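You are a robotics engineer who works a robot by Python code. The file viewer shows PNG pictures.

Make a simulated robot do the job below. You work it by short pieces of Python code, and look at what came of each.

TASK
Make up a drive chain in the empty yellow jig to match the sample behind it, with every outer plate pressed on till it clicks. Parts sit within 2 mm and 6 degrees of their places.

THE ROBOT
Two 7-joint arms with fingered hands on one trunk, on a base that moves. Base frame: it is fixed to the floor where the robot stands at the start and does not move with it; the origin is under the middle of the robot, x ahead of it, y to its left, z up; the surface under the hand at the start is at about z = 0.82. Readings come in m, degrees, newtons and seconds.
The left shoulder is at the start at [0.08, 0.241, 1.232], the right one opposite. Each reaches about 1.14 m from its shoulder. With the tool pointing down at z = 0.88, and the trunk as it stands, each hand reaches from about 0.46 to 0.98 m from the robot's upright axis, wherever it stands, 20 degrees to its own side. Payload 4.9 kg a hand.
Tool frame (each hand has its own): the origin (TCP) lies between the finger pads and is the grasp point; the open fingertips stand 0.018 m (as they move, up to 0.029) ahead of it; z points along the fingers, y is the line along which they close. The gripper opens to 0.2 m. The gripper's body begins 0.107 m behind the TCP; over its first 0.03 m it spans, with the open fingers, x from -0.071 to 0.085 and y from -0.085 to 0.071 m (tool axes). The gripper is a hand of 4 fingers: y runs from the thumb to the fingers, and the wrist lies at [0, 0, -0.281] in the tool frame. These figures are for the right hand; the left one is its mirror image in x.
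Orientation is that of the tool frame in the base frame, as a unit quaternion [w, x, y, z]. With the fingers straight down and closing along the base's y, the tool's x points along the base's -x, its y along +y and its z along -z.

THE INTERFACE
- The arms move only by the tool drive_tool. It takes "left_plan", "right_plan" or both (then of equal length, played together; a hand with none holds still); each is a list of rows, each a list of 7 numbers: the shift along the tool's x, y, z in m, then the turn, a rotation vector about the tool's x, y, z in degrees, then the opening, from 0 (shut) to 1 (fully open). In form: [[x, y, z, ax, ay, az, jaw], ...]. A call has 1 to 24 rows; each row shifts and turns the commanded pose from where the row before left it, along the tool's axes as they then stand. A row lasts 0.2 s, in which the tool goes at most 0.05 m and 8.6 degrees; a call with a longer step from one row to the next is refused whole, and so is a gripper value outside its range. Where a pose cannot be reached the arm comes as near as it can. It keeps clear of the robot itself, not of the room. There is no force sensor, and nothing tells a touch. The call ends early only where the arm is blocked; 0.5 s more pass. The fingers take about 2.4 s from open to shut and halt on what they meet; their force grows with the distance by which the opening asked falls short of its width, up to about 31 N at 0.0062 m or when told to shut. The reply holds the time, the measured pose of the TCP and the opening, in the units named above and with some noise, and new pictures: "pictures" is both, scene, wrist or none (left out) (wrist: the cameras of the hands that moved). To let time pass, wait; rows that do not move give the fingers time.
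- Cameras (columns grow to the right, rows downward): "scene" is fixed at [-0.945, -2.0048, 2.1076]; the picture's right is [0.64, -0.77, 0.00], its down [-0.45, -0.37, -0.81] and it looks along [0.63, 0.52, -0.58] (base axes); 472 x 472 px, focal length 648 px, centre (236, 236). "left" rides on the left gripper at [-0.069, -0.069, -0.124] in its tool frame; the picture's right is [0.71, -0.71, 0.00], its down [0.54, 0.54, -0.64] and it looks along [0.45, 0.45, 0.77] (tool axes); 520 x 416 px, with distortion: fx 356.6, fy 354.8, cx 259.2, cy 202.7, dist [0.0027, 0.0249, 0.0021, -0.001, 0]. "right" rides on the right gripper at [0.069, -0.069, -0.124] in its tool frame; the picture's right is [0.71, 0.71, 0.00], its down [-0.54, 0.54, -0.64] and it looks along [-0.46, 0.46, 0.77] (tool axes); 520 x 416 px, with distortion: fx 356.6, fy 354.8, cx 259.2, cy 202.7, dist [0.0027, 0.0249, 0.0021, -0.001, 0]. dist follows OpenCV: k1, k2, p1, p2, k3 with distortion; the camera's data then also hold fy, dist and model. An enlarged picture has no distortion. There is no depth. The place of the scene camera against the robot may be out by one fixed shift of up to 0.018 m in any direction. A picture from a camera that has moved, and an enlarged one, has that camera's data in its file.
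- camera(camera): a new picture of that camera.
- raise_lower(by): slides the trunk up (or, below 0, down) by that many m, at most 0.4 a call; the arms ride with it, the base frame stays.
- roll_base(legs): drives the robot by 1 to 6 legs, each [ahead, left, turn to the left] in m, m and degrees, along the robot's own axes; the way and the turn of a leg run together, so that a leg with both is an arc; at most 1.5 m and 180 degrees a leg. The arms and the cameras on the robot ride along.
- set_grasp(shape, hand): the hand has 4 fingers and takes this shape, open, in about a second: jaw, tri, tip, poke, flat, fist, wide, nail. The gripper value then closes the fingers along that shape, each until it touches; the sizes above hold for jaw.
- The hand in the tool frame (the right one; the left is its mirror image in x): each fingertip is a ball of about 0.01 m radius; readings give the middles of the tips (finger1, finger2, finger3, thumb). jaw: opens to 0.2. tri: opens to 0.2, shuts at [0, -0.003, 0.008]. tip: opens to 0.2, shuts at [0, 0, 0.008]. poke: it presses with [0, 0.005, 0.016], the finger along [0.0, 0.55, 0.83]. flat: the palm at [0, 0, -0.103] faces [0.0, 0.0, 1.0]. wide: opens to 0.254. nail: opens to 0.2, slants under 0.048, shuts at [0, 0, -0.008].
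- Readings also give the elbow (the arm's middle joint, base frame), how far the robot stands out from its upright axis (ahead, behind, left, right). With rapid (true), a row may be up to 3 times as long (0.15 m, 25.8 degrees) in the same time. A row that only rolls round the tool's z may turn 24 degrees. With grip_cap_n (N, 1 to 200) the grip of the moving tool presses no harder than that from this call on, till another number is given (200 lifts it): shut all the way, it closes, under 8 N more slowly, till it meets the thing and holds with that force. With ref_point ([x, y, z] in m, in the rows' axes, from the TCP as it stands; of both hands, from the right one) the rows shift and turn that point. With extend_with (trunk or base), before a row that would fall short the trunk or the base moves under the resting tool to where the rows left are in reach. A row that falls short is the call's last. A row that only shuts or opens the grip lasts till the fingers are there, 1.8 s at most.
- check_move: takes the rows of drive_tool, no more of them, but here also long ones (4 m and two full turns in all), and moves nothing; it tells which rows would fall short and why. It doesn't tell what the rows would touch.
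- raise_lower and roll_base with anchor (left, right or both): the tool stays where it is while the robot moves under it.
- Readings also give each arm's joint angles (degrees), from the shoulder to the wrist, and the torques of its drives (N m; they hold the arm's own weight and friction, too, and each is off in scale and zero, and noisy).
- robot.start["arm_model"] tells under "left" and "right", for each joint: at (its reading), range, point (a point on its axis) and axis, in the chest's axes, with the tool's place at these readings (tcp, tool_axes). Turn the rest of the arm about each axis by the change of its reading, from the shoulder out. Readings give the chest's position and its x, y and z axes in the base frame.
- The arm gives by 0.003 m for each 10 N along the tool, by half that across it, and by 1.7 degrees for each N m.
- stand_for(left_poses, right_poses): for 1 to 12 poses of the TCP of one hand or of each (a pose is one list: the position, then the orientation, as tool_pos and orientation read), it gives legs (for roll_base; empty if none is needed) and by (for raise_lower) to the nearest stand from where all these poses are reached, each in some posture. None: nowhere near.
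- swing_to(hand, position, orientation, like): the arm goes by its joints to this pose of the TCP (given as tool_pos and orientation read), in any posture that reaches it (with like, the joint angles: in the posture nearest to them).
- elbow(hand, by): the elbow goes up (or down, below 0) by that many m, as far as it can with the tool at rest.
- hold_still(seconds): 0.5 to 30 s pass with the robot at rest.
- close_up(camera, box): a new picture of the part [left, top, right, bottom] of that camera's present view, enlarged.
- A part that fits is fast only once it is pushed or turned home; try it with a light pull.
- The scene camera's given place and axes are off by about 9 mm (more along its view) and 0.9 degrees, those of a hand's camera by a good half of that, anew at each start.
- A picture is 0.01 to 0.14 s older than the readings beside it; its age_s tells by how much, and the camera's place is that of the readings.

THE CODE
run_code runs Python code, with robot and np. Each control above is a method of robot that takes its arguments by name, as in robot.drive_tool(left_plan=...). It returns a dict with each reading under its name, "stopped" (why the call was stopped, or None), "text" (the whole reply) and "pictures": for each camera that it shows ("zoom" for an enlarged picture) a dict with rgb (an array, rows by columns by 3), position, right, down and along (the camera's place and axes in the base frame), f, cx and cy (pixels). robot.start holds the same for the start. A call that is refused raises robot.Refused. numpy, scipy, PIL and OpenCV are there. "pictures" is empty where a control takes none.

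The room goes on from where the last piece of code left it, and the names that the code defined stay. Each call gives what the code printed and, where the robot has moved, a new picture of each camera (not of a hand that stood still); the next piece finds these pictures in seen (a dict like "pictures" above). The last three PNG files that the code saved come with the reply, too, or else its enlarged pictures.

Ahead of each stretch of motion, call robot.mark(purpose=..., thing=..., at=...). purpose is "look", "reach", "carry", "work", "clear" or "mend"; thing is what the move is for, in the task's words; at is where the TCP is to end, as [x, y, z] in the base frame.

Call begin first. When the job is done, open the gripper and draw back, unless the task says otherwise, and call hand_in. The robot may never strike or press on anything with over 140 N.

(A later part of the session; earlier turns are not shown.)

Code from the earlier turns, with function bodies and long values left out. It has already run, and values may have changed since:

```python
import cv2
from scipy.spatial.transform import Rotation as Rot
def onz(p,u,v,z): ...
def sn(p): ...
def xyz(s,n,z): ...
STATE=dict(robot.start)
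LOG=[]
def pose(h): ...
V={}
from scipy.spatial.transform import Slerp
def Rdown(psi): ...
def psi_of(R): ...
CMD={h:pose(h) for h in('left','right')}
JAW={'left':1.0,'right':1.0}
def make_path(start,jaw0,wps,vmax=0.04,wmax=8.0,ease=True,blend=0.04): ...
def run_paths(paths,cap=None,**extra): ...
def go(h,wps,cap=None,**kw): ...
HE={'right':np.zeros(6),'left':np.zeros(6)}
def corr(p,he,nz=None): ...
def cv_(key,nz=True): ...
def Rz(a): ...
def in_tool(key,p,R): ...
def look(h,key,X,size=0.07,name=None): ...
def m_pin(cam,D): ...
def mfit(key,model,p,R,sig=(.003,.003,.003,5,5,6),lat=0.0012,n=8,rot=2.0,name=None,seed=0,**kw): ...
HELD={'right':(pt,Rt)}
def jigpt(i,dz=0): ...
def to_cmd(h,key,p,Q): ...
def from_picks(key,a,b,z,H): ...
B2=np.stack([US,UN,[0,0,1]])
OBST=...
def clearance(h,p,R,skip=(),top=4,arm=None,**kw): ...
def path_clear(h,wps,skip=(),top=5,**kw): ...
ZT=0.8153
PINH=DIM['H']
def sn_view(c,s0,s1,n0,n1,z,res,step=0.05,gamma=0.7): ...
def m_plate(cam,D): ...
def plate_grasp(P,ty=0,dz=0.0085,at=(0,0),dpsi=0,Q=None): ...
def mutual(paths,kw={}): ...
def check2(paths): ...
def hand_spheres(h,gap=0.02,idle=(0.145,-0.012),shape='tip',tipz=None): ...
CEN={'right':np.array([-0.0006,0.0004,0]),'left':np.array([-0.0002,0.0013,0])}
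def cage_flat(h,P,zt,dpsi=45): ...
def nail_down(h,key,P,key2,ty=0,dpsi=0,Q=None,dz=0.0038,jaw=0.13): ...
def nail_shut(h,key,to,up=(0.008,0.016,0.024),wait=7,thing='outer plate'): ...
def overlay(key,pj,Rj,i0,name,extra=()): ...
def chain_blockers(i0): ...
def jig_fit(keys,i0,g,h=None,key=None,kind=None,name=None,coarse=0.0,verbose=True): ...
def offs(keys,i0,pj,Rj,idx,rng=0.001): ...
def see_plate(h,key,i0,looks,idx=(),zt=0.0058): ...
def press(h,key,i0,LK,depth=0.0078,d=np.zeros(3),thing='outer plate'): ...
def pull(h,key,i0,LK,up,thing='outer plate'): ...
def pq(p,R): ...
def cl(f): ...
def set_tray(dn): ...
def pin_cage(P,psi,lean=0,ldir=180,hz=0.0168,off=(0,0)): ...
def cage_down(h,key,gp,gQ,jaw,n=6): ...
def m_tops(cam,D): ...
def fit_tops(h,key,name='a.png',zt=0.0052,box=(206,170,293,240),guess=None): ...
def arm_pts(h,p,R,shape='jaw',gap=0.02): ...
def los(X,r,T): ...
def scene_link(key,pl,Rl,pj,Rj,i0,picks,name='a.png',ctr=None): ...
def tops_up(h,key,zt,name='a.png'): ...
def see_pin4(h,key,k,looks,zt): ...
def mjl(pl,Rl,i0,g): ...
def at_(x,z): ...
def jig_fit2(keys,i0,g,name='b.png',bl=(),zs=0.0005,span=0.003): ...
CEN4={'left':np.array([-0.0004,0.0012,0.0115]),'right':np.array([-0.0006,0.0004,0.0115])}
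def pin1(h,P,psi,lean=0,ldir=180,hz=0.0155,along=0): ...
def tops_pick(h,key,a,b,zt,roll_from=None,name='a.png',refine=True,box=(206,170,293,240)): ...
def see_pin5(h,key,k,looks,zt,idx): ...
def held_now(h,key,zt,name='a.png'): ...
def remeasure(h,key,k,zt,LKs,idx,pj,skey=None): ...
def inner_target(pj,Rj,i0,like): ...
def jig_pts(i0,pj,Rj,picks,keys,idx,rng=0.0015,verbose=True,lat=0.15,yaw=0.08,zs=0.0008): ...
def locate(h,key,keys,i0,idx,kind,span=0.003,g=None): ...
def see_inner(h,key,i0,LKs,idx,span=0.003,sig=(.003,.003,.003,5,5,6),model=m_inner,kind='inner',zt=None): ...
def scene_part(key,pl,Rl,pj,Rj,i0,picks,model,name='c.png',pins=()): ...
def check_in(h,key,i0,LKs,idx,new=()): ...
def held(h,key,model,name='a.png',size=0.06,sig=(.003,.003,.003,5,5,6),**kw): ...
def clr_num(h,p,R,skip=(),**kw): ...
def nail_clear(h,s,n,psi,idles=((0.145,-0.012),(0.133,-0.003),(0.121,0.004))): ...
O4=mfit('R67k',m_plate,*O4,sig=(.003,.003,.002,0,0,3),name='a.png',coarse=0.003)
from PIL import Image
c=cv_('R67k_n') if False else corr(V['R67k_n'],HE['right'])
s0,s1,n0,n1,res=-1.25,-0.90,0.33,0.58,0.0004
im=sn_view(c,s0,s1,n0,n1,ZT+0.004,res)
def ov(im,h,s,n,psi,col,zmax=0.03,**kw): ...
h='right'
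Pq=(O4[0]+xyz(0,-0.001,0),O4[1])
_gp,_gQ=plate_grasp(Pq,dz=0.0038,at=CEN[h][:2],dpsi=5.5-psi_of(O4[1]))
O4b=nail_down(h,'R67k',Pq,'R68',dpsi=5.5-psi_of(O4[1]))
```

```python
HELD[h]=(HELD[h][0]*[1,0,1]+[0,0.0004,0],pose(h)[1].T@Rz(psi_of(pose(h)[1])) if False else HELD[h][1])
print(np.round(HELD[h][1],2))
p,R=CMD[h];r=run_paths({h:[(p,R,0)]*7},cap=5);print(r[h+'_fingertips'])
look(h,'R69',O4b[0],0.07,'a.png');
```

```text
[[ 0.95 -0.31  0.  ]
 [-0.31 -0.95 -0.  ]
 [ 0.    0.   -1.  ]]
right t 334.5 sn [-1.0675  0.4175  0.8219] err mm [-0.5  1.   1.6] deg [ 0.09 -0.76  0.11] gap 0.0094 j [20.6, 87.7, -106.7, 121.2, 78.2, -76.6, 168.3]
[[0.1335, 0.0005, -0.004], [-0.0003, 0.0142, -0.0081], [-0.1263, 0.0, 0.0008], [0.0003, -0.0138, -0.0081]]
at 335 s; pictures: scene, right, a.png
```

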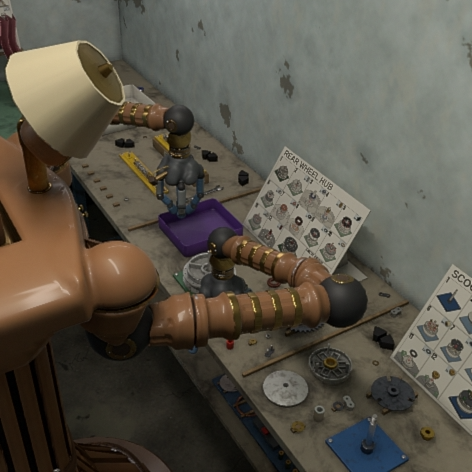

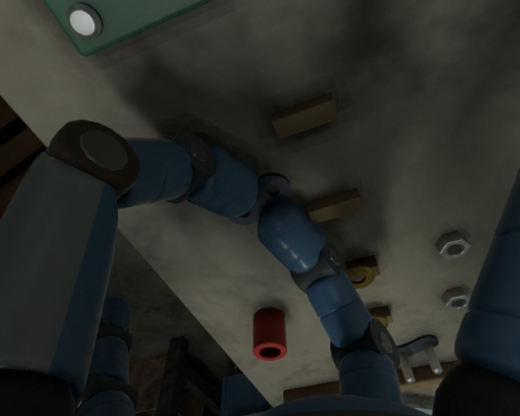

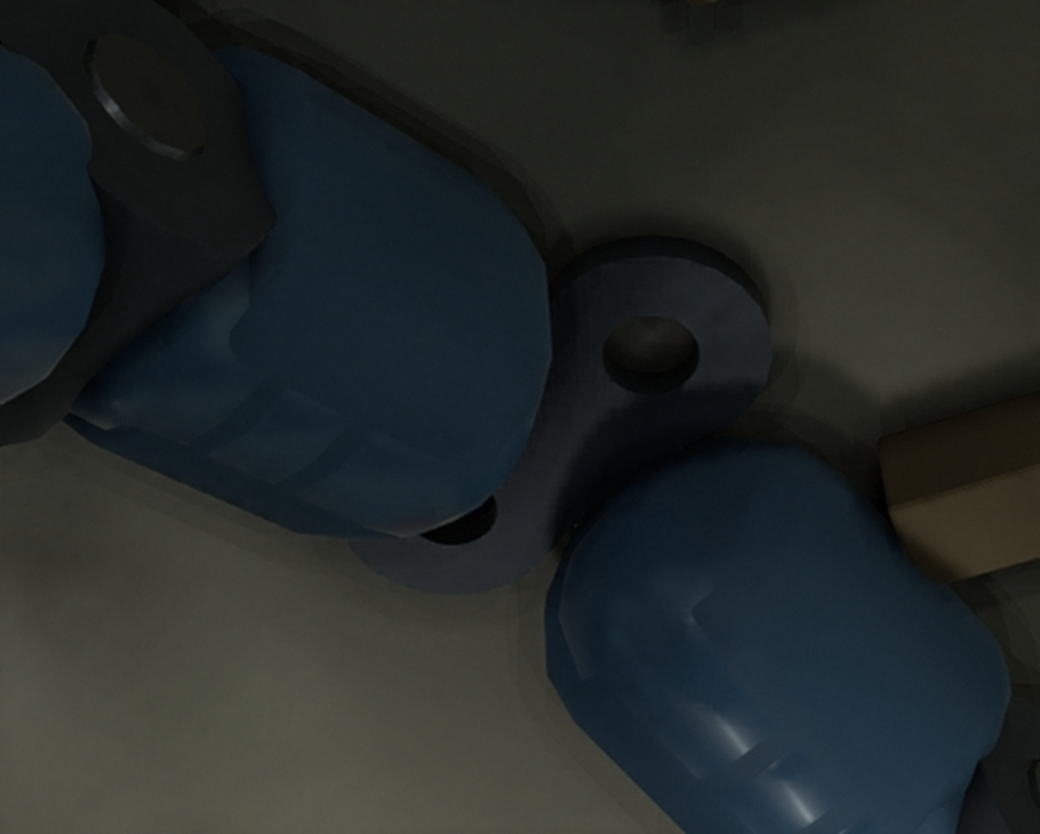

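```python
robot.mark(purpose='carry',thing='outer plate',at=list(jigpt(5.5,0.02)))
p,R=CMD[h]
r=run_paths({h:[(p+[0,0,z],R,0) for z in (0.008,0.016,0.024,0.034)]});print(r[h+'_fingertips'])
HELD[h]=(np.array([0,0.0003,0.0058]),np.diag([1.,-1,-1]))
Ph=held(h,'R70',m_plate,sig=(.002,.002,.002,4,4,4),name='b.png')
print(np.round(HELD[h][0]*1e3,2),np.round(HELD[h][1],3))
```

```text
right t 335.9 sn [-1.0661  0.4176  0.8541] err mm [ 0.   2.3 -0.2] deg [-0.05 -0.08  0.11] gap 0.0094 j [20.8, 90.2, -103.4, 122.1, 82.5, -78.3, 168.0]
[[0.1209, -0.0004, 0.0028], [-0.0003, 0.0142, -0.0081], [-0.1216, 0.0006, 0.0033], [0.0003, -0.0138, -0.0081]]
score 0.87 fit ['R70'] sn [-1.0677  0.4181  0.8491] psi 5.40 tilt [-0.2 -0.2] inl 96/98 sd [0.24 0.31 0.47 0.55 0.39 0.3 ] {}
in tool mm [-0.19  0.36  5.9 ] yaw 0.2 up [ 0.007 -0.005 -1.   ] pin a top [ -9.56   0.21 -15.48]
[-0.19  0.36  5.9 ] [[ 1.     0.004  0.007]
 [ 0.004 -1.    -0.005]
 [ 0.007  0.005 -1.   ]]
at 336 s; pictures: scene, right, b.png
```

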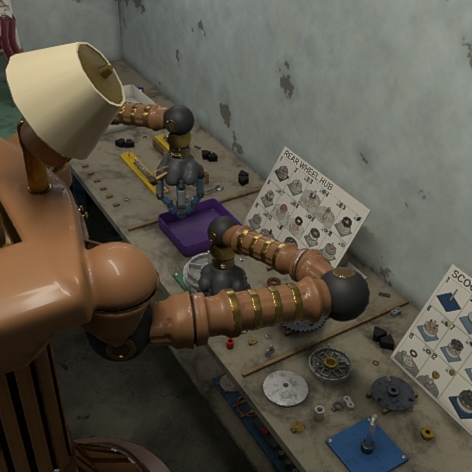

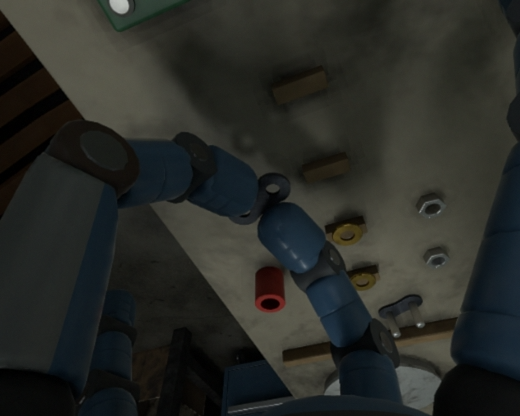

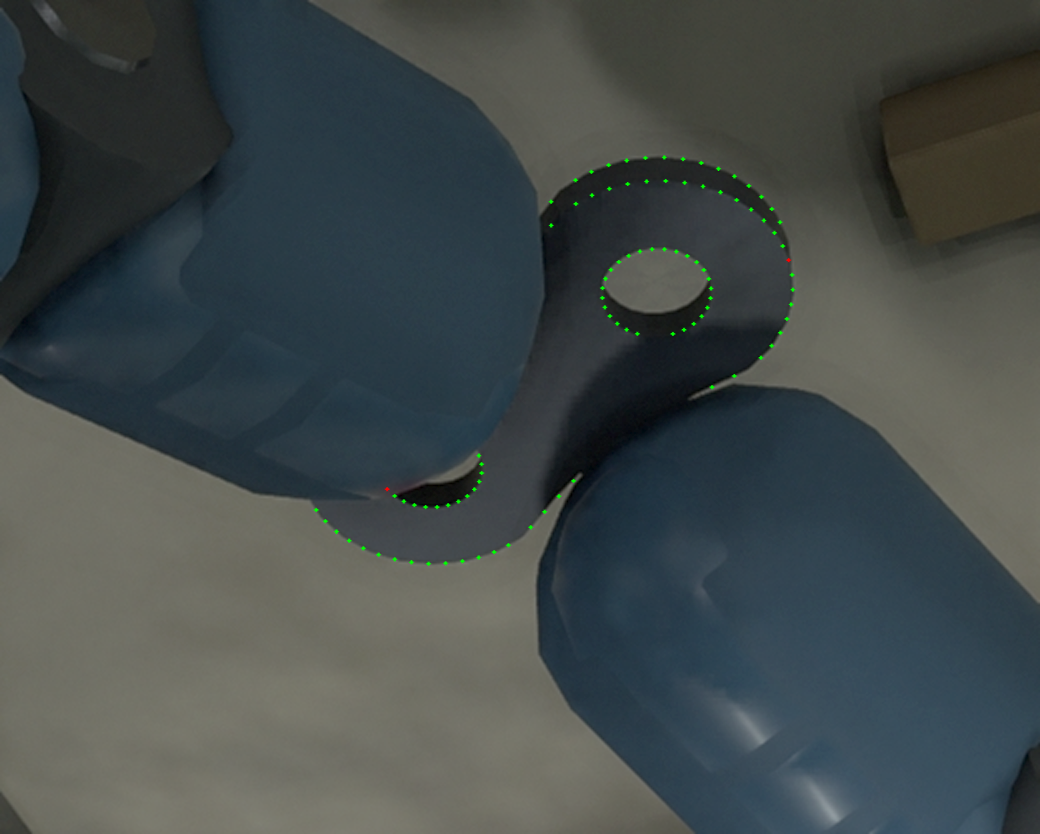

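```python
print(STATE['robot x, y, heading'],STATE['left_joint angles'],STATE['right_joint angles'],sn(np.array(STATE['left_elbow'])),sn(np.array(STATE['right_elbow'])))
P4=(xyz(-1.229,0.472,ZT+0.001),Rz(2.7))
try: print(P4[1])
except Exception as e: print(e)
gp,gQ=pin1('left',P4,47.7,along=-0.0012);print(sn(gp))
print(clearance('left',gp,gQ,skip=('P4',),gap=0.014,shape='jaw',top=6))
wl=[(xyz(-0.80,0.443,1.03),Rdown(47.5),0.075,0.012),(xyz(-1.17,0.455,1.02),gQ,0.07),(gp+[0,0,0.10],gQ,0.07),(gp+[0,0,0.035],gQ,0.07,0.025)]
wr=[(xyz(-1.09,0.41,0.93),Rdown(8),0),(xyz(-1.56,0.40,0.98),Rdown(40),0)]
pl=make_path(CMD['left'],JAW['left'],wl);pr=make_path(CMD['right'],JAW['right'],wr)
print(len(pl),len(pr),mutual({'left':pl,'right':pr},{'left':dict(shape='jaw'),'right':dict(shape='nail')}))
print(path_clear('left',wl,shape='jaw'));print(path_clear('right',wr,shape='nail',idle=(0.121,0.004)))
print(check2({'left':pl,'right':pr}))
for hh,w in(('left',wl),('right',wr)):
    X,r,qq,e,el=arm_pts(hh,w[-1][0],w[-1][1]);print(hh,np.round(qq),e,np.round(sn(el),3))
```

```text
[-0.4059, -1.0374, -18.5] [73.5, 91.1, -78.7, 131.4, 98.1, -97.7, 34.6] [20.8, 90.2, -103.4, 122.1, 82.5, -78.3, 168.0] [-0.45136909  0.19187358  1.2458    ] [-1.46966469  0.45660701  1.2251    ]
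[[ 0.99888987 -0.04710645  0.        ]
 [ 0.04710645  0.99888987  0.        ]
 [ 0.          0.          1.        ]]
[-1.2319932   0.46105467  0.8433    ]
strip2 4 table 4 nut2 19 disc 21 nut4 29 sleeve 44
18 16 0.0899893478457844
18 rows; P4 17 strip2 32 nut2 40 disc 41 axle 49
16 rows; hubplate 38 hub 40 rest2 41 nut1 44 rest1 49
every row is in reach
left fingertips at the last pose, as now bent (base frame): [[0.039, -1.328, 0.869], [0.063, -1.327, 0.87], [0.062, -1.303, 0.87], [0.037, -1.303, 0.869]]
right fingertips at the last pose, as now bent (base frame): [[-0.018, -1.527, 0.976], [-0.101, -1.616, 0.987], [-0.204, -1.683, 0.976], [-0.12, -1.594, 0.987]]
left [ 12.  80. -91. 107.  80. -92.  72.] 0.003947732761355738 [-0.817  0.463  1.151]
right [ 91.  94. -88. 131.  94. -88.  71.] 0.007737286590843691 [-1.791  0.056  1.269]
at 336 s; pictures: scene
```

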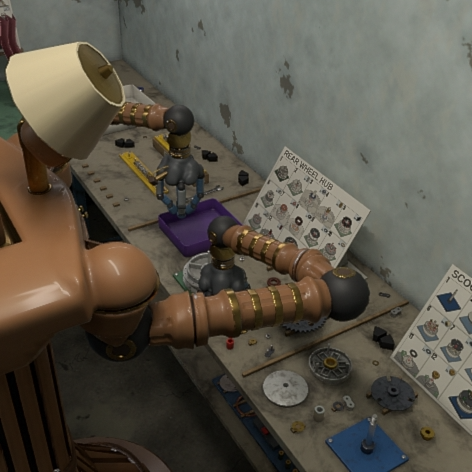

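```python
wl[-1]=(gp+[0,0,0.028],gQ,0.07,0.025)
wr=[(xyz(-1.09,0.41,0.94),Rdown(8),0),(xyz(-1.56,0.40,1.0),Rdown(45),0)]
pl=make_path(CMD['left'],JAW['left'],wl);pr=make_path(CMD['right'],JAW['right'],wr)
print(mutual({'left':pl,'right':pr},{'left':dict(shape='jaw'),'right':dict(shape='nail')}))
robot.mark(purpose='reach',thing='pin link',at=list(gp))
r=run_paths({'left':pl,'right':pr},cap=5)
print(r['right_fingertips'])
look('left','L82',P4[0]+[0,0,0.01],0.09,'a.png')
c=robot.camera(camera='right')['pictures']['right'];c['state']=dict(STATE);V['R71_n']=c
```

```text
0.08168998258112194
left t 340.4 sn [-1.2329  0.4617  0.8701] err mm [ 0.4 -1.  -1.2] deg [ 0.1   0.05 -0.16] gap 0.0157 j [11.7, 86.2, -97.6, 108.4, 83.7, -84.0, 73.3]
right t 340.4 sn [-1.5597  0.3975  0.9988] err mm [-2.3  1.1 -1.2] deg [-0.32 -0.13  0.03] gap 0.0001 j [91.2, 97.2, -86.8, 132.1, 97.0, -87.4, 67.5]
[[0.1275, -0.0007, 0.0007], [0.0001, 0.0081, -0.0077], [-0.1213, -0.0003, 0.0038], [-0.0004, -0.0085, -0.0076]]
at 340 s; pictures: scene, right, left, a.png
```

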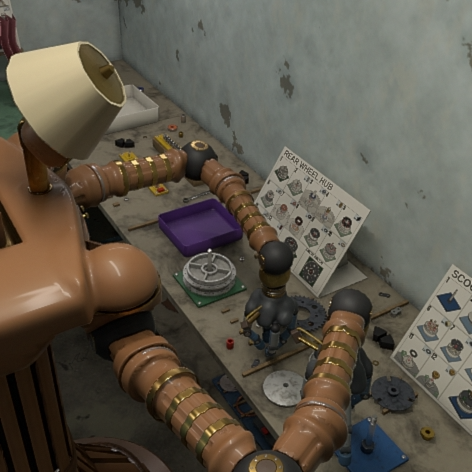

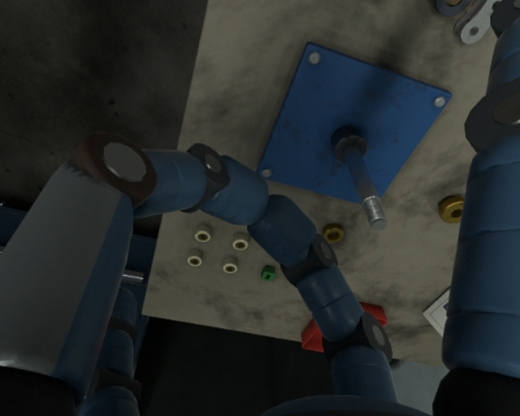

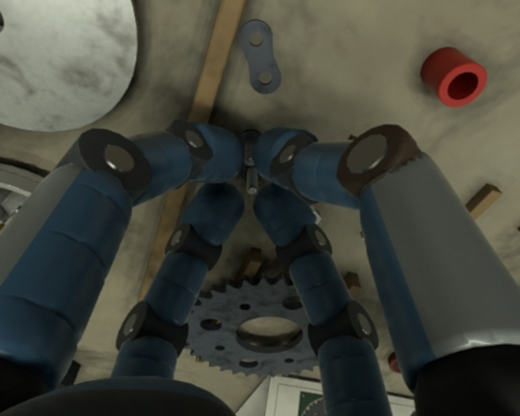

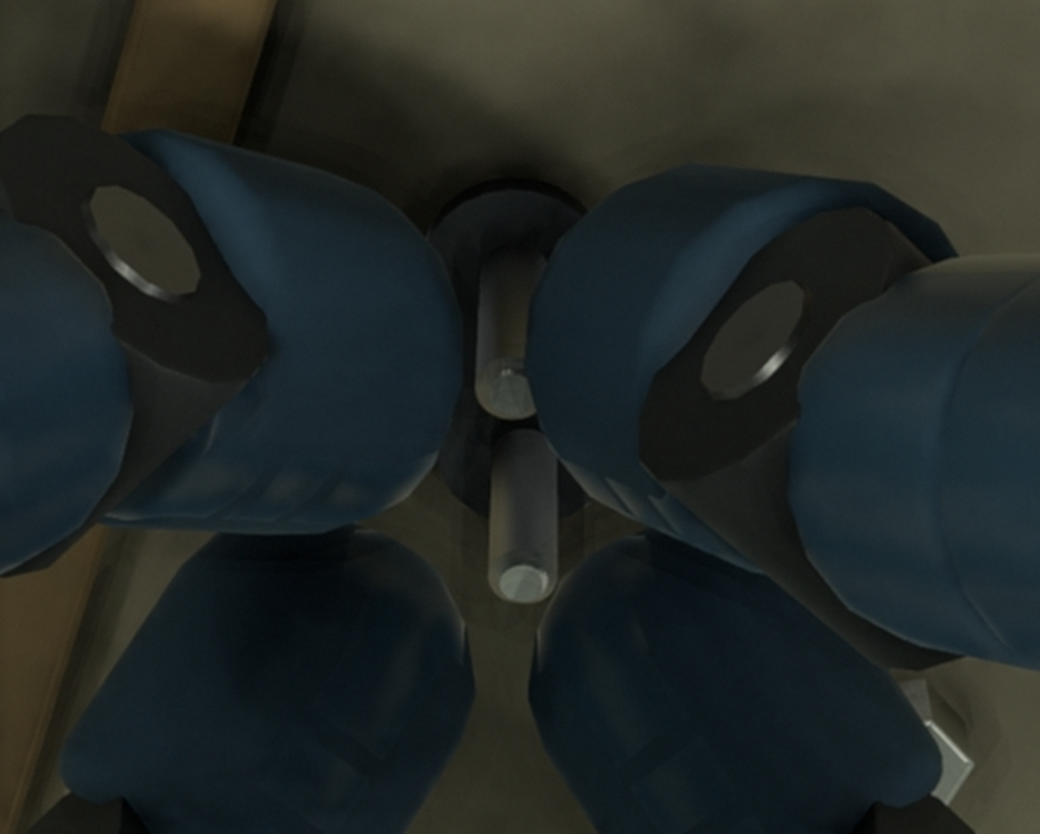

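```python
print(type(LOG),len(LOG),type(LOG[-1]))
e=LOG[-1]
print(list(e.keys()) if isinstance(e,dict) else e)
for e in LOG:
    d=e if isinstance(e,dict) else e[-1]
    f=d.get('right_fingertips')
    if f is not None and abs(f[0][0])>0.115 and abs(f[1][1])<0.017:
        print(d['time'],d.get('right_finger_gap'),np.round(sn(np.array(d['right_tool_pos'])),3),f)
```

```text
<class 'list'> 175 <class 'dict'>
['stopped', 'text', 'time', 'left_tool_pos', 'left_orientation', 'left_finger_gap', 'left_shape', 'left_fingertips', 'left_joint angles', 'left_joint torques', 'left_elbow', 'right_tool_pos', 'right_orientation', 'right_finger_gap', 'right_shape', 'right_fingertips', 'right_joint angles', 'right_joint torques', 'right_elbow', "left joints allow a turn about the tool's z of", "right joints allow a turn about the tool's z of", 'trunk travel left (down, up)', 'robot x, y, heading', 'stands out', 'chest position', 'chest axes']
10.3 0.021 [-0.46   0.413  0.838] [[0.1384, 0.0003, -0.0073], [0.0004, 0.0128, 0.0039], [-0.1393, 0.0, -0.0074], [0.0001, -0.0146, 0.0067]]
11.2 0.0159 [-0.46   0.413  0.839] [[0.1364, 0.0006, -0.0054], [0.0004, 0.0087, 0.0038], [-0.1356, -0.0005, -0.0049], [0.0003, -0.0123, 0.0053]]
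12.2 0.0138 [-0.46   0.413  0.839] [[0.1298, 0.0, 0.0001], [0.0, 0.0101, 0.0034], [-0.1276, -0.0003, -0.0001], [-0.0002, -0.013, 0.0055]]
13.7 0.0001 [-0.46   0.413  0.879] [[0.1429, -0.0006, -0.0111], [-0.0002, 0.0061, 0.0081], [-0.1403, -0.0005, -0.0084], [-0.0009, -0.0076, 0.0081]]
17.3 0.0 [-0.453  0.413  0.843] [[0.1308, -0.0012, -0.0023], [-0.0001, 0.0097, 0.0089], [-0.1303, 0.0002, -0.001], [-0.0003, -0.01, 0.0076]]
18.8 0.0002 [-0.454  0.411  0.867] [[0.1203, -0.0007, 0.0052], [-0.0001, 0.0097, 0.0089], [-0.1181, -0.0007, 0.0053], [-0.0003, -0.01, 0.0076]]
20.9 0.0 [-0.339  0.559  0.867] [[0.116, 0.0001, 0.006], [-0.0001, 0.0098, 0.0087], [-0.115, -0.0003, 0.0061], [-0.0003, -0.01, 0.0076]]
22.0 0.0 [-0.341  0.558  0.856] [[0.118, 0.0002, 0.0041], [-0.0001, 0.0098, 0.0087], [-0.1181, 0.0, 0.0044], [-0.0003, -0.01, 0.0076]]
22.6 0.0 [-0.342  0.558  0.853] [[0.118, 0.0002, 0.0041], [-0.0001, 0.0098, 0.0087], [-0.1181, 0.0, 0.0044], [-0.0003, -0.01, 0.0076]]
29.7 0.0132 [-0.51   0.528  0.841] [[0.1339, 0.0, -0.0035], [0.0001, 0.0102, 0.0038], [-0.1277, 0.0004, 0.001], [-0.0003, -0.0109, 0.0049]]
31.8 0.0128 [-0.509  0.529  0.864] [[0.1152, 0.0002, 0.006], [0.0006, 0.0095, 0.0043], [-0.116, -0.0006, 0.006], [-0.0006, -0.0107, 0.0068]]
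34.4 0.0123 [-0.299  0.561  0.863] [[0.1152, 0.0002, 0.006], [0.0, 0.01, 0.005], [-0.116, -0.0006, 0.006], [0.0002, -0.0105, 0.0053]]
35.3 0.0123 [-0.302  0.559  0.854] [[0.1152, 0.0002, 0.006], [0.0, 0.01, 0.005], [-0.116, -0.0006, 0.006], [0.0002, -0.0105, 0.0053]]
36.2 0.0122 [-0.301  0.558  0.849] [[0.1152, 0.0002, 0.006], [0.0, 0.01, 0.005], [-0.116, -0.0006, 0.006], [0.0002, -0.0105, 0.0053]]
46.4 0.002 [-0.616  0.827  0.842] [[0.1242, 0.0002, 0.0032], [-0.0003, 0.0097, 0.008], [-0.1182, -0.0001, 0.0061], [-0.0002, -0.0095, 0.0079]]
51.0 0.0018 [-0.264  0.56   0.86 ] [[0.1165, 0.0, 0.006], [-0.0003, 0.0097, 0.008], [-0.1161, 0.0004, 0.006], [-0.0002, -0.0095, 0.0079]]
52.1 0.0018 [-0.261  0.56   0.855] [[0.1165, 0.0, 0.006], [-0.0003, 0.0097, 0.008], [-0.1161, 0.0004, 0.006], [-0.0002, -0.0095, 0.0079]]
53.1 0.0021 [-0.262  0.558  0.852] [[0.1165, 0.0, 0.006], [-0.0003, 0.0097, 0.008], [-0.1161, 0.0004, 0.006], [-0.0007, -0.0093, 0.0078]]
54.2 0.0022 [-0.262  0.558  0.85 ] [[0.1165, 0.0, 0.006], [-0.0003, 0.0097, 0.008], [-0.1161, 0.0004, 0.006], [0.0003, -0.0096, 0.0072]]
126.7 0.0 [-0.726  0.395  0.841] [[0.1463, 0.0002, -0.0127], [0.0003, 0.0091, -0.0071], [-0.1458, 0.0001, -0.0128], [-0.0003, -0.0078, -0.0067]]
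130.9 0.0079 [-0.726  0.396  0.822] [[0.1352, 0.0001, -0.004], [-0.0001, 0.0156, -0.0073], [-0.1334, 0.0007, -0.0033], [0.0002, -0.0127, -0.0067]]
131.9 0.0071 [-0.725  0.396  0.845] [[0.1207, 0.0002, 0.0037], [-0.0001, 0.0156, -0.0073], [-0.122, -0.0005, 0.0039], [0.0002, -0.0127, -0.0067]]
137.4 0.0079 [-0.33   0.557  0.865] [[0.1207, 0.0002, 0.0037], [-0.0004, 0.0153, -0.0075], [-0.1215, 0.0005, 0.0036], [0.0001, -0.0139, -0.0069]]
138.6 0.0078 [-0.329  0.559  0.854] [[0.1207, 0.0002, 0.0037], [-0.0004, 0.0153, -0.0075], [-0.1215, 0.0005, 0.0036], [0.0001, -0.0139, -0.0069]]
139.5 0.008 [-0.327  0.559  0.852] [[0.1207, 0.0002, 0.0037], [-0.0004, 0.0153, -0.0075], [-0.1215, 0.0005, 0.0036], [0.0001, -0.0139, -0.0069]]
140.2 0.008 [-0.328  0.559  0.851] [[0.1207, 0.0002, 0.0037], [-0.0004, 0.0153, -0.0075], [-0.1215, 0.0005, 0.0036], [0.0001, -0.0139, -0.0069]]
140.9 0.0093 [-0.328  0.56   0.849] [[0.1207, 0.0002, 0.0037], [-0.0004, 0.0153, -0.0075], [-0.1215, 0.0005, 0.0036], [-0.0003, -0.0136, -0.0084]]
141.9 0.0119 [-0.327  0.559  0.847] [[0.1207, 0.0002, 0.0037], [0.0009, 0.0143, -0.0092], [-0.1215, 0.0005, 0.0036], [0.0, -0.0136, -0.0084]]
143.3 0.0076 [-0.326  0.559  0.851] [[0.1207, 0.0002, 0.0037], [-0.0005, 0.0146, -0.0078], [-0.1215, 0.0005, 0.0036], [-0.0004, -0.0129, -0.0075]]
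143.9 0.0069 [-0.327  0.559  0.85 ] [[0.1207, 0.0002, 0.0037], [0.0003, 0.014, -0.0081], [-0.1215, 0.0005, 0.0036], [-0.0005, -0.0143, -0.0067]]
194.5 0.0085 [-0.374  0.842  0.822] [[0.1366, -0.0001, -0.0052], [-0.0004, 0.0147, -0.0075], [-0.1364, -0.0006, -0.0061], [0.0004, -0.0139, -0.0072]]
195.6 0.0085 [-0.373  0.84   0.845] [[0.1229, -0.0006, 0.0029], [-0.0004, 0.0147, -0.0075], [-0.1204, -0.0001, 0.0038], [0.0004, -0.0139, -0.0072]]
199.7 0.0081 [-0.288  0.559  0.86 ] [[0.122, 0.0006, 0.0039], [0.0001, 0.0154, -0.0078], [-0.1204, -0.0001, 0.0038], [0.0004, -0.0139, -0.0072]]
201.4 0.0081 [-0.292  0.558  0.853] [[0.122, 0.0006, 0.0039], [0.0001, 0.0154, -0.0078], [-0.1204, -0.0001, 0.0038], [0.0004, -0.0139, -0.0072]]
202.2 0.0089 [-0.29   0.56   0.854] [[0.122, 0.0006, 0.0039], [0.0001, 0.0154, -0.0078], [-0.1204, -0.0001, 0.0038], [0.0004, -0.0139, -0.0072]]
203.0 0.0082 [-0.29   0.558  0.854] [[0.122, 0.0006, 0.0039], [-0.0004, 0.0149, -0.0078], [-0.1204, -0.0001, 0.0038], [0.0004, -0.0139, -0.0072]]
203.9 0.0082 [-0.291  0.559  0.851] [[0.122, 0.0006, 0.0039], [-0.0004, 0.0149, -0.0078], [-0.1204, -0.0001, 0.0038], [0.0004, -0.0139, -0.0072]]
204.9 0.01 [-0.29   0.559  0.846] [[0.122, 0.0006, 0.0039], [0.0002, 0.0142, -0.0081], [-0.1204, -0.0001, 0.0038], [-0.0005, -0.0144, -0.0086]]
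210.5 0.0078 [-0.29   0.558  0.85 ] [[0.1209, 0.0003, 0.0035], [-0.0005, 0.015, -0.0071], [-0.1204, -0.0001, 0.0038], [-0.0006, -0.0133, -0.0084]]
211.6 0.0077 [-0.29   0.558  0.848] [[0.1209, 0.0003, 0.0035], [0.0001, 0.0145, -0.0077], [-0.1204, -0.0001, 0.0038], [0.0, -0.0138, -0.0083]]
211.9 0.0079 [-0.29   0.557  0.848] [[0.1209, 0.0003, 0.0035], [0.0012, 0.0148, -0.0081], [-0.1204, -0.0001, 0.0038], [0.0, -0.0138, -0.0083]]
334.5 0.0094 [-1.067  0.418  0.822] [[0.1335, 0.0005, -0.004], [-0.0003, 0.0142, -0.0081], [-0.1263, 0.0, 0.0008], [0.0003, -0.0138, -0.0081]]
335.9 0.0094 [-1.066  0.418  0.854] [[0.1209, -0.0004, 0.0028], [-0.0003, 0.0142, -0.0081], [-0.1216, 0.0006, 0.0033], [0.0003, -0.0138, -0.0081]]
340.4 0.0001 [-1.56   0.398  0.999] [[0.1275, -0.0007, 0.0007], [0.0001, 0.0081, -0.0077], [-0.1213, -0.0003, 0.0038], [-0.0004, -0.0085, -0.0076]]
at 340 s; pictures: none, as the robot has not moved
```

```python
c=corr(V['L82_n'],HE['left'])
a=onz(c,257,39,ZT+0.0024);b=onz(c,265,78,ZT+0.0024);print(sn(a),sn(b),np.linalg.norm(a-b))
ctr=(a+b)/2;ps=np.degrees(np.arctan2(*(b-a)[[1,0]]));print(ps)
look('left','L83',ctr,0.07)
O4=mfit('L83',m_plate,ctr-[0,0,0.001],Rz(ps),sig=(.003,.003,.001,0,0,6),name='a.png',coarse=0.004)
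```

```text
[-1.24945496  0.40946439  0.8177    ] [-1.23918324  0.42524112  0.8177    ] 0.018825872163261193
14.750058792439821
score 0.81 fit ['L83'] sn [-1.2446  0.4171  0.8174] psi 16.70 tilt [0. 0.] inl 127/132 sd [0.06 0.02 0.2  0.14] {}
at 340 s; pictures: a.png
```

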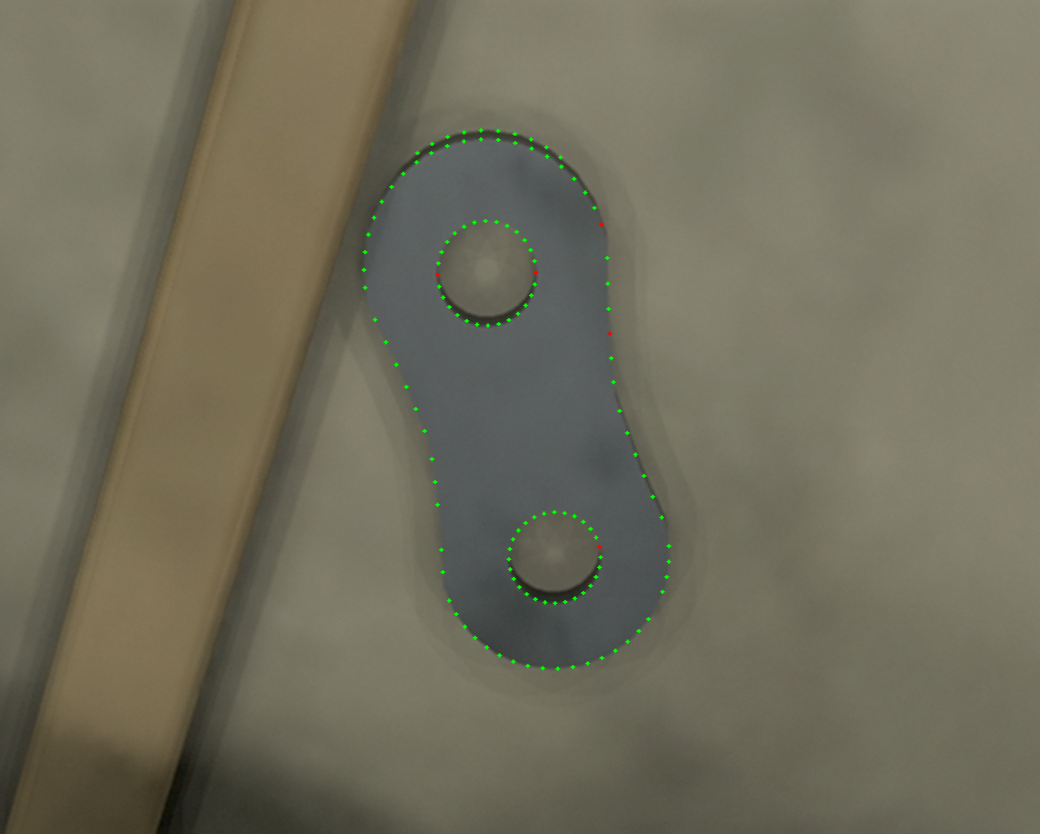

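```python
c=corr(V['L82_n'],HE['left'])
s0,s1,n0,n1,res=-1.42,-1.06,0.33,0.58,0.0004
im=sn_view(c,s0,s1,n0,n1,ZT+0.004,res)
Image.fromarray(im).save('a.png')
cc=cv_('L83')
for uv in [(415,0),(345,230),(160,830)]: print('strip top edge',np.round(sn(onz(cc,uv[0]/2,uv[1]/2,ZT+0.010)),4))
P4o=OBST.pop('P4')
res_=[]
for s in np.arange(-1.24,-1.195,0.005):
    for n in np.arange(0.39,0.445,0.01):
        for psi in np.arange(-20,160,10):
            cl,k=nail_clear('right',s,n,psi)
            if cl>0.004: res_.append((round(cl*1e3,1),k,round(s,3),round(n,3),psi))
res_.sort(reverse=True)
for x in res_[:14]: print(x)
print(sorted(set(x[4] for x in res_)))
for ps in sorted(set(x[4] for x in res_)): print([x for x in res_ if x[4]==ps][0])
OBST['P4']=P4o
```

```text
strip top edge [-1.2599  0.3953  0.8253]
strip top edge [-1.2597  0.4086  0.8253]
strip top edge [-1.2593  0.4513  0.8253]
(8.6, 'disc', np.float64(-1.2), np.float64(0.39), np.int64(60))
(7.3, 'disc', np.float64(-1.205), np.float64(0.39), np.int64(60))
(6.3, 'disc', np.float64(-1.21), np.float64(0.39), np.int64(60))
(5.0, 'disc', np.float64(-1.215), np.float64(0.39), np.int64(60))
[np.int64(60)]
(8.6, 'disc', np.float64(-1.2), np.float64(0.39), np.int64(60))
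at 340 s; pictures: a.png
```

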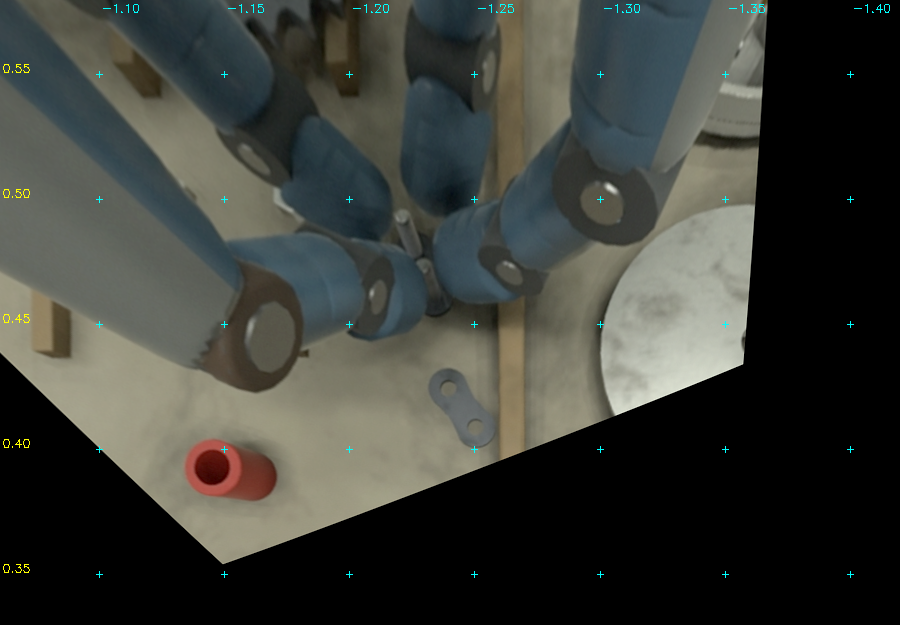

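```python
P4o=OBST.pop('P4')
for s in (-1.215,-1.21,-1.205):
    for n in (0.385,0.39,0.395):
        print(s,n,[(psi,round(nail_clear('right',s,n,psi)[0]*1e3),nail_clear('right',s,n,psi)[1]) for psi in (48,52,56,60,64)])
OBST['P4']=P4o
def press_pose(h,P,along,side,zt,lean,dpsi=45):
    """two neighbouring tips of the shut cluster stand on the plate's axis; the other two hang over the bench on side 'side' (+1 = plate's +y)"""
    Q=Rdown(psi_of(P[1])+dpsi);ey=P[1][:,1]*side
    Q=Rot.from_rotvec(np.cross(ey,[0,0,1])*np.radians(lean)).as_matrix()@Q
    ct=CEN[h]+Rdown(psi_of(P[1])+dpsi).T@(-ey*0.00707)+[0,0,zt]
    return P[0]+P[1][:,0]*along-Q@ct,Q
gp,gQ=press_pose('left',O4,0.003,1,0.0232,6)
for v in ([0.01,0,0.012],[0,0.01,0.012],[-0.01,0,0.012],[0,-0.01,0.012]): print(np.round(sn(gp+gQ@(CEN['left']+v)),4))
print(clearance('left',gp,gQ,gap=0,shape='jaw',top=5))
```

```text
-1.215 0.385 [(48, -6, 'rest2'), (52, -3, 'rest2'), (56, 5, 'rest2'), (60, 10, 'disc'), (64, 1, 'disc')]
-1.215 0.39 [(48, -6, 'rest2'), (52, -6, 'rest2'), (56, 1, 'rest2'), (60, 5, 'disc'), (64, -4, 'disc')]
-1.215 0.395 [(48, -6, 'rest2'), (52, -9, 'rest2'), (56, -3, 'rest2'), (60, 0, 'disc'), (64, -9, 'disc')]
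-1.21 0.385 [(48, -10, 'rest2'), (52, -2, 'rest2'), (56, 7, 'rest2'), (60, 11, 'disc'), (64, 2, 'disc')]
-1.21 0.39 [(48, -10, 'rest2'), (52, -7, 'rest2'), (56, 2, 'rest2'), (60, 6, 'disc'), (64, -3, 'disc')]
-1.21 0.395 [(48, -10, 'rest2'), (52, -12, 'rest2'), (56, -3, 'rest2'), (60, 1, 'disc'), (64, -8, 'disc')]
-1.205 0.385 [(48, -11, 'rest2'), (52, -2, 'rest2'), (56, 7, 'rest2'), (60, 12, 'disc'), (64, 3, 'disc')]
-1.205 0.39 [(48, -15, 'rest2'), (52, -7, 'rest2'), (56, 2, 'rest2'), (60, 7, 'disc'), (64, -2, 'disc')]
-1.205 0.395 [(48, -15, 'rest2'), (52, -12, 'rest2'), (56, -3, 'rest2'), (60, 2, 'disc'), (64, -7, 'disc')]
[-1.2283  0.4179  0.83  ]
[-1.2398  0.426   0.8285]
[-1.2479  0.4144  0.8285]
[-1.2364  0.4063  0.83  ]
table 2 strip2 2 P4 8 disc 18 nut2 36
at 340 s; pictures: none, as the robot has not moved
```

```python
h='left'
robot.mark(purpose='mend',thing='dropped outer plate',at=list(gp))
tp,tQ=to_cmd(h,'L83',gp,gQ)
wps=[(tp+[0,0,0.026],tQ,0),(tp+[0,0,0.009],tQ,0,0.012)]
print(path_clear(h,wps,shape='jaw'))
r=run_paths({h:make_path(CMD[h],JAW[h],wps)+[(wps[-1][0],tQ,0)]});print(r['left_fingertips'])
look(h,'L84',O4[0],0.08)
O4c=mfit('L84',m_plate,*O4,sig=(.002,.002,.001,0,0,2),name='a.png',coarse=0.003)
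print(np.round(in_tool('L84',*O4c)[0]*1e3,2),np.round(gQ.T@(O4[0]-gp)*1e3,2))
```

```text
5 rows; strip2 8 P4 9 disc 25 nut2 33 sleeve 44
left t 342.0 sn [-1.2388  0.4189  0.8508] err mm [ 1.6 -1.8  0.7] deg [0.25 0.03 0.17] gap 0.0001 j [7.6, 84.4, -98.9, 107.5, 86.2, -87.5, 91.0]
[[-0.0108, 0.0, 0.0098], [0.0005, 0.0094, 0.01], [0.0123, 0.0001, 0.0099], [-0.0002, -0.0101, 0.0088]]
score 0.56 fit ['L84'] sn [-1.2435  0.416   0.8156] psi 25.16 tilt [0. 0.] inl 35/47 sd [0.44 0.35 0.86 2.02] {}
[-7.2   2.87 33.76] [-7.32  4.18 23.2 ]
at 342 s; pictures: scene, left, a.png
```

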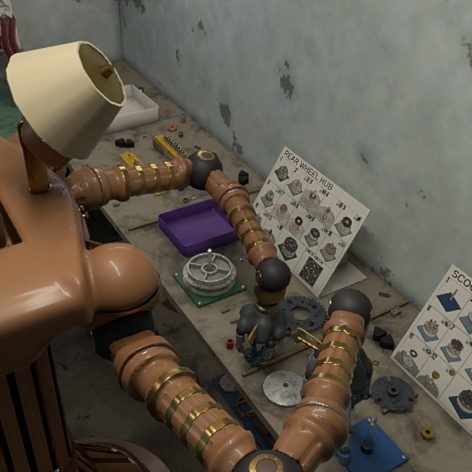

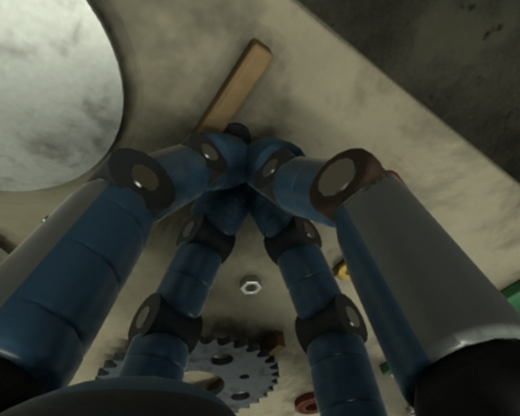

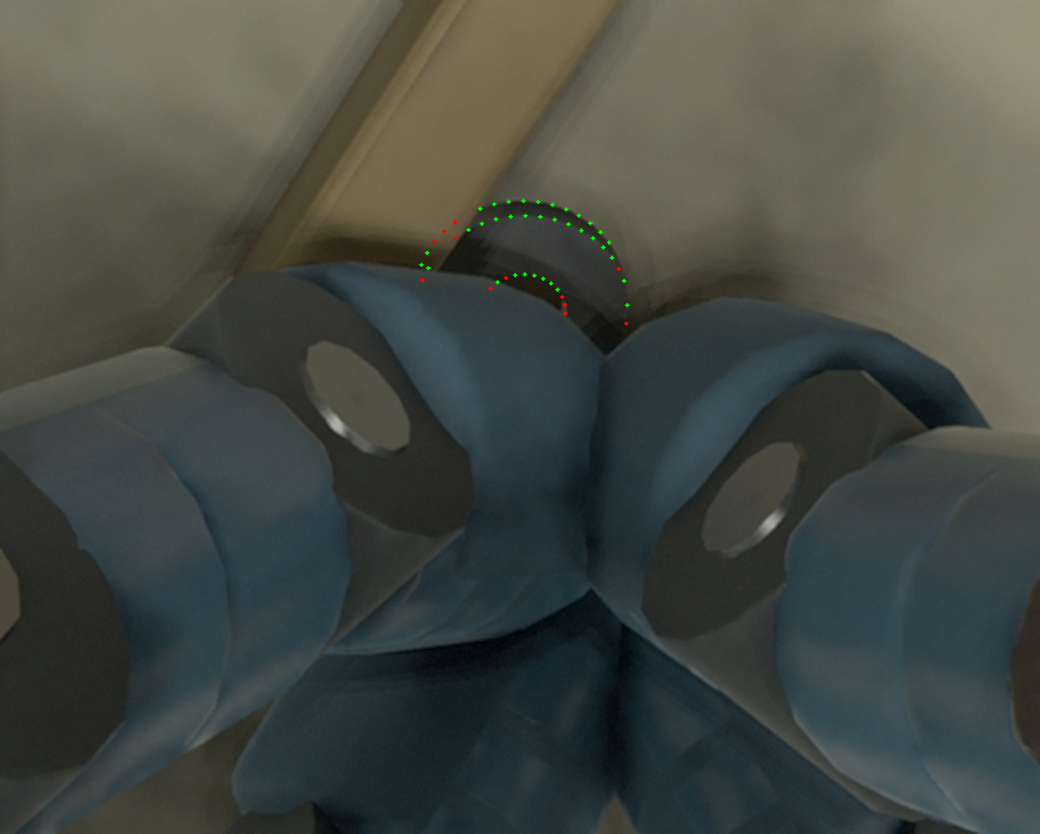

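```python
gp1,gQ1=press_pose(h,O4,0.003,1,0.0214,6)
O4t=(xyz(-1.21,0.384,O4[0][2]),Rz(59))
gp2,gQ2=press_pose(h,O4t,0.003,1,0.0214,6)
t1,Q1=to_cmd(h,'L84',gp1,gQ1);t2,Q2=to_cmd(h,'L84',gp2,gQ2)
print(np.round((t1-CMD[h][0])*1e3,1),clearance(h,gp2,gQ2,gap=0,shape='jaw'))
robot.mark(purpose='mend',thing='dropped outer plate',at=list(gp2))
z0=CMD[h][0][2]
path=[(np.r_[t1[:2],z0+(t1[2]-z0)*k],Q1,0) for k in (0.4,0.75,1,1)]
sl=Slerp([0,1],Rot.from_matrix([Q1,Q2]))
for k in np.linspace(0,1,11)[1:]:
    u=(1-np.cos(np.pi*k))/2
    Pk=(O4[0]+(O4t[0]-O4[0])*u,Rz(psi_of(O4[1])+(59-psi_of(O4[1]))*u))
    path.append((*to_cmd(h,'L84',*press_pose(h,Pk,0.003,1,0.0214,6)),0))
r=run_paths({h:path});print(r['left_fingertips'])
look(h,'L85',O4t[0],0.08,'a.png');
```

```text
[ -0.8   0.6 -10.5] table -0 sleeve 13 strip2 30 nut2 35
left t 345.2 sn [-1.208   0.3797  0.8435] err mm [-0.3 -2.8  3.8] deg [-0.29 -0.17 -0.  ] gap 0.0001 j [14.3, 81.5, -98.9, 116.8, 83.8, -85.6, 135.8]
[[-0.0112, -0.0004, 0.0097], [0.0005, 0.0094, 0.01], [0.0105, 0.0001, 0.01], [-0.0002, -0.0101, 0.0088]]
at 345 s; pictures: scene, left, a.png
```

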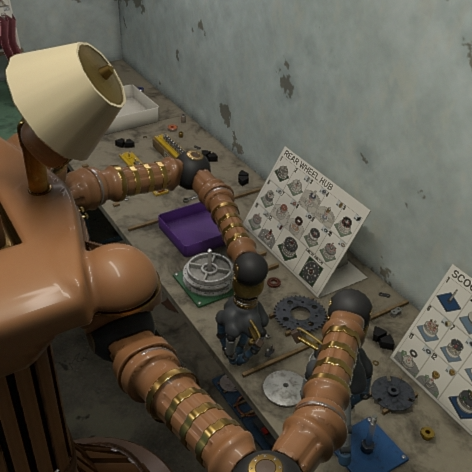

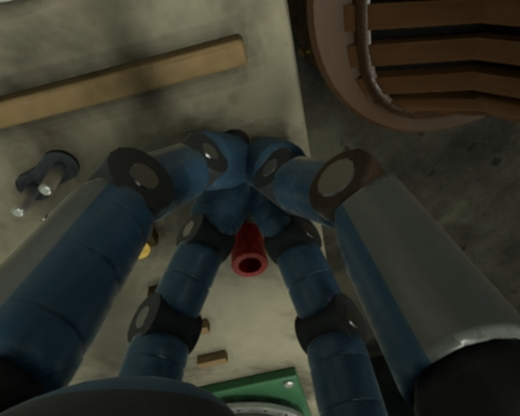

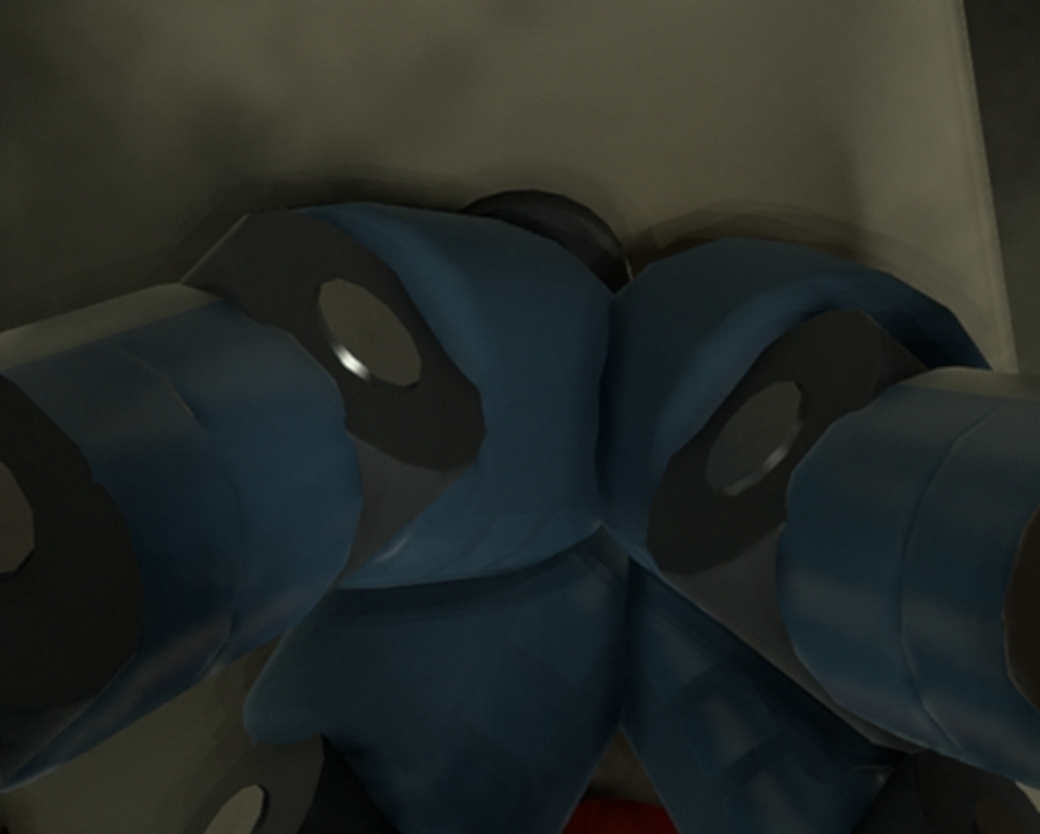

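```python
P4=mfit('L82',m_pin,*from_picks('L82',(510,388),(524,580),ZT+0.001,PINH),sig=(.002,.002,.002,0,0,3),name='b.png')
gp,gQ=pin1('left',P4,psi_of(P4[1])+45,along=-0.0012);print(sn(gp),psi_of(gQ))
tp,tQ=to_cmd(h,'L85',gp,gQ)
robot.mark(purpose='reach',thing='pin link',at=list(gp))
p,R=CMD[h]
wps=[(p+[0,0,0.03],R,0,0.015),(tp+[0,0,0.034],tQ,0.07),(tp+[0,0,0.024],tQ,0.07,0.012)]
print(path_clear(h,wps,shape='jaw'))
r=go(h,wps);print(r['left_fingertips'])
look(h,'L86',P4[0]+[0,0,0.01],0.08)
P4=mfit('L86',m_pin,*P4,sig=(.002,.002,.002,0,0,3),name='a.png',coarse=0.003)
```

```text
pitch 0.019406293500169747
score 0.66 fit ['L82'] sn [-1.2295  0.4707  0.8174] psi 4.67 tilt [0. 0.] inl 95/117 sd [0.24 0.03 0.42 0.17] {}
[-1.23290678  0.45987483  0.84442122] 49.67014942259957
12 rows; P4 3 sleeve 12 strip2 20 nut2 28 disc 35
left t 348.1 sn [-1.2315  0.4616  0.8623] err mm [ 0.5 -0.8 -2.1] deg [ 0.21 -0.01 -0.23] gap 0.0143 j [11.6, 85.7, -97.6, 108.1, 83.3, -84.5, 75.1]
[[-0.0175, -0.0001, 0.0082], [0.0006, 0.0158, 0.0081], [0.0169, -0.0001, 0.0081], [-0.0003, -0.0159, 0.0081]]
score 0.61 fit ['L86'] sn [-1.2301  0.4707  0.816 ] psi 4.57 tilt [0. 0.] inl 79/105 sd [0.25 0.05 0.4  0.29] {}
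at 348 s; pictures: scene, left, b.png, a.png
```

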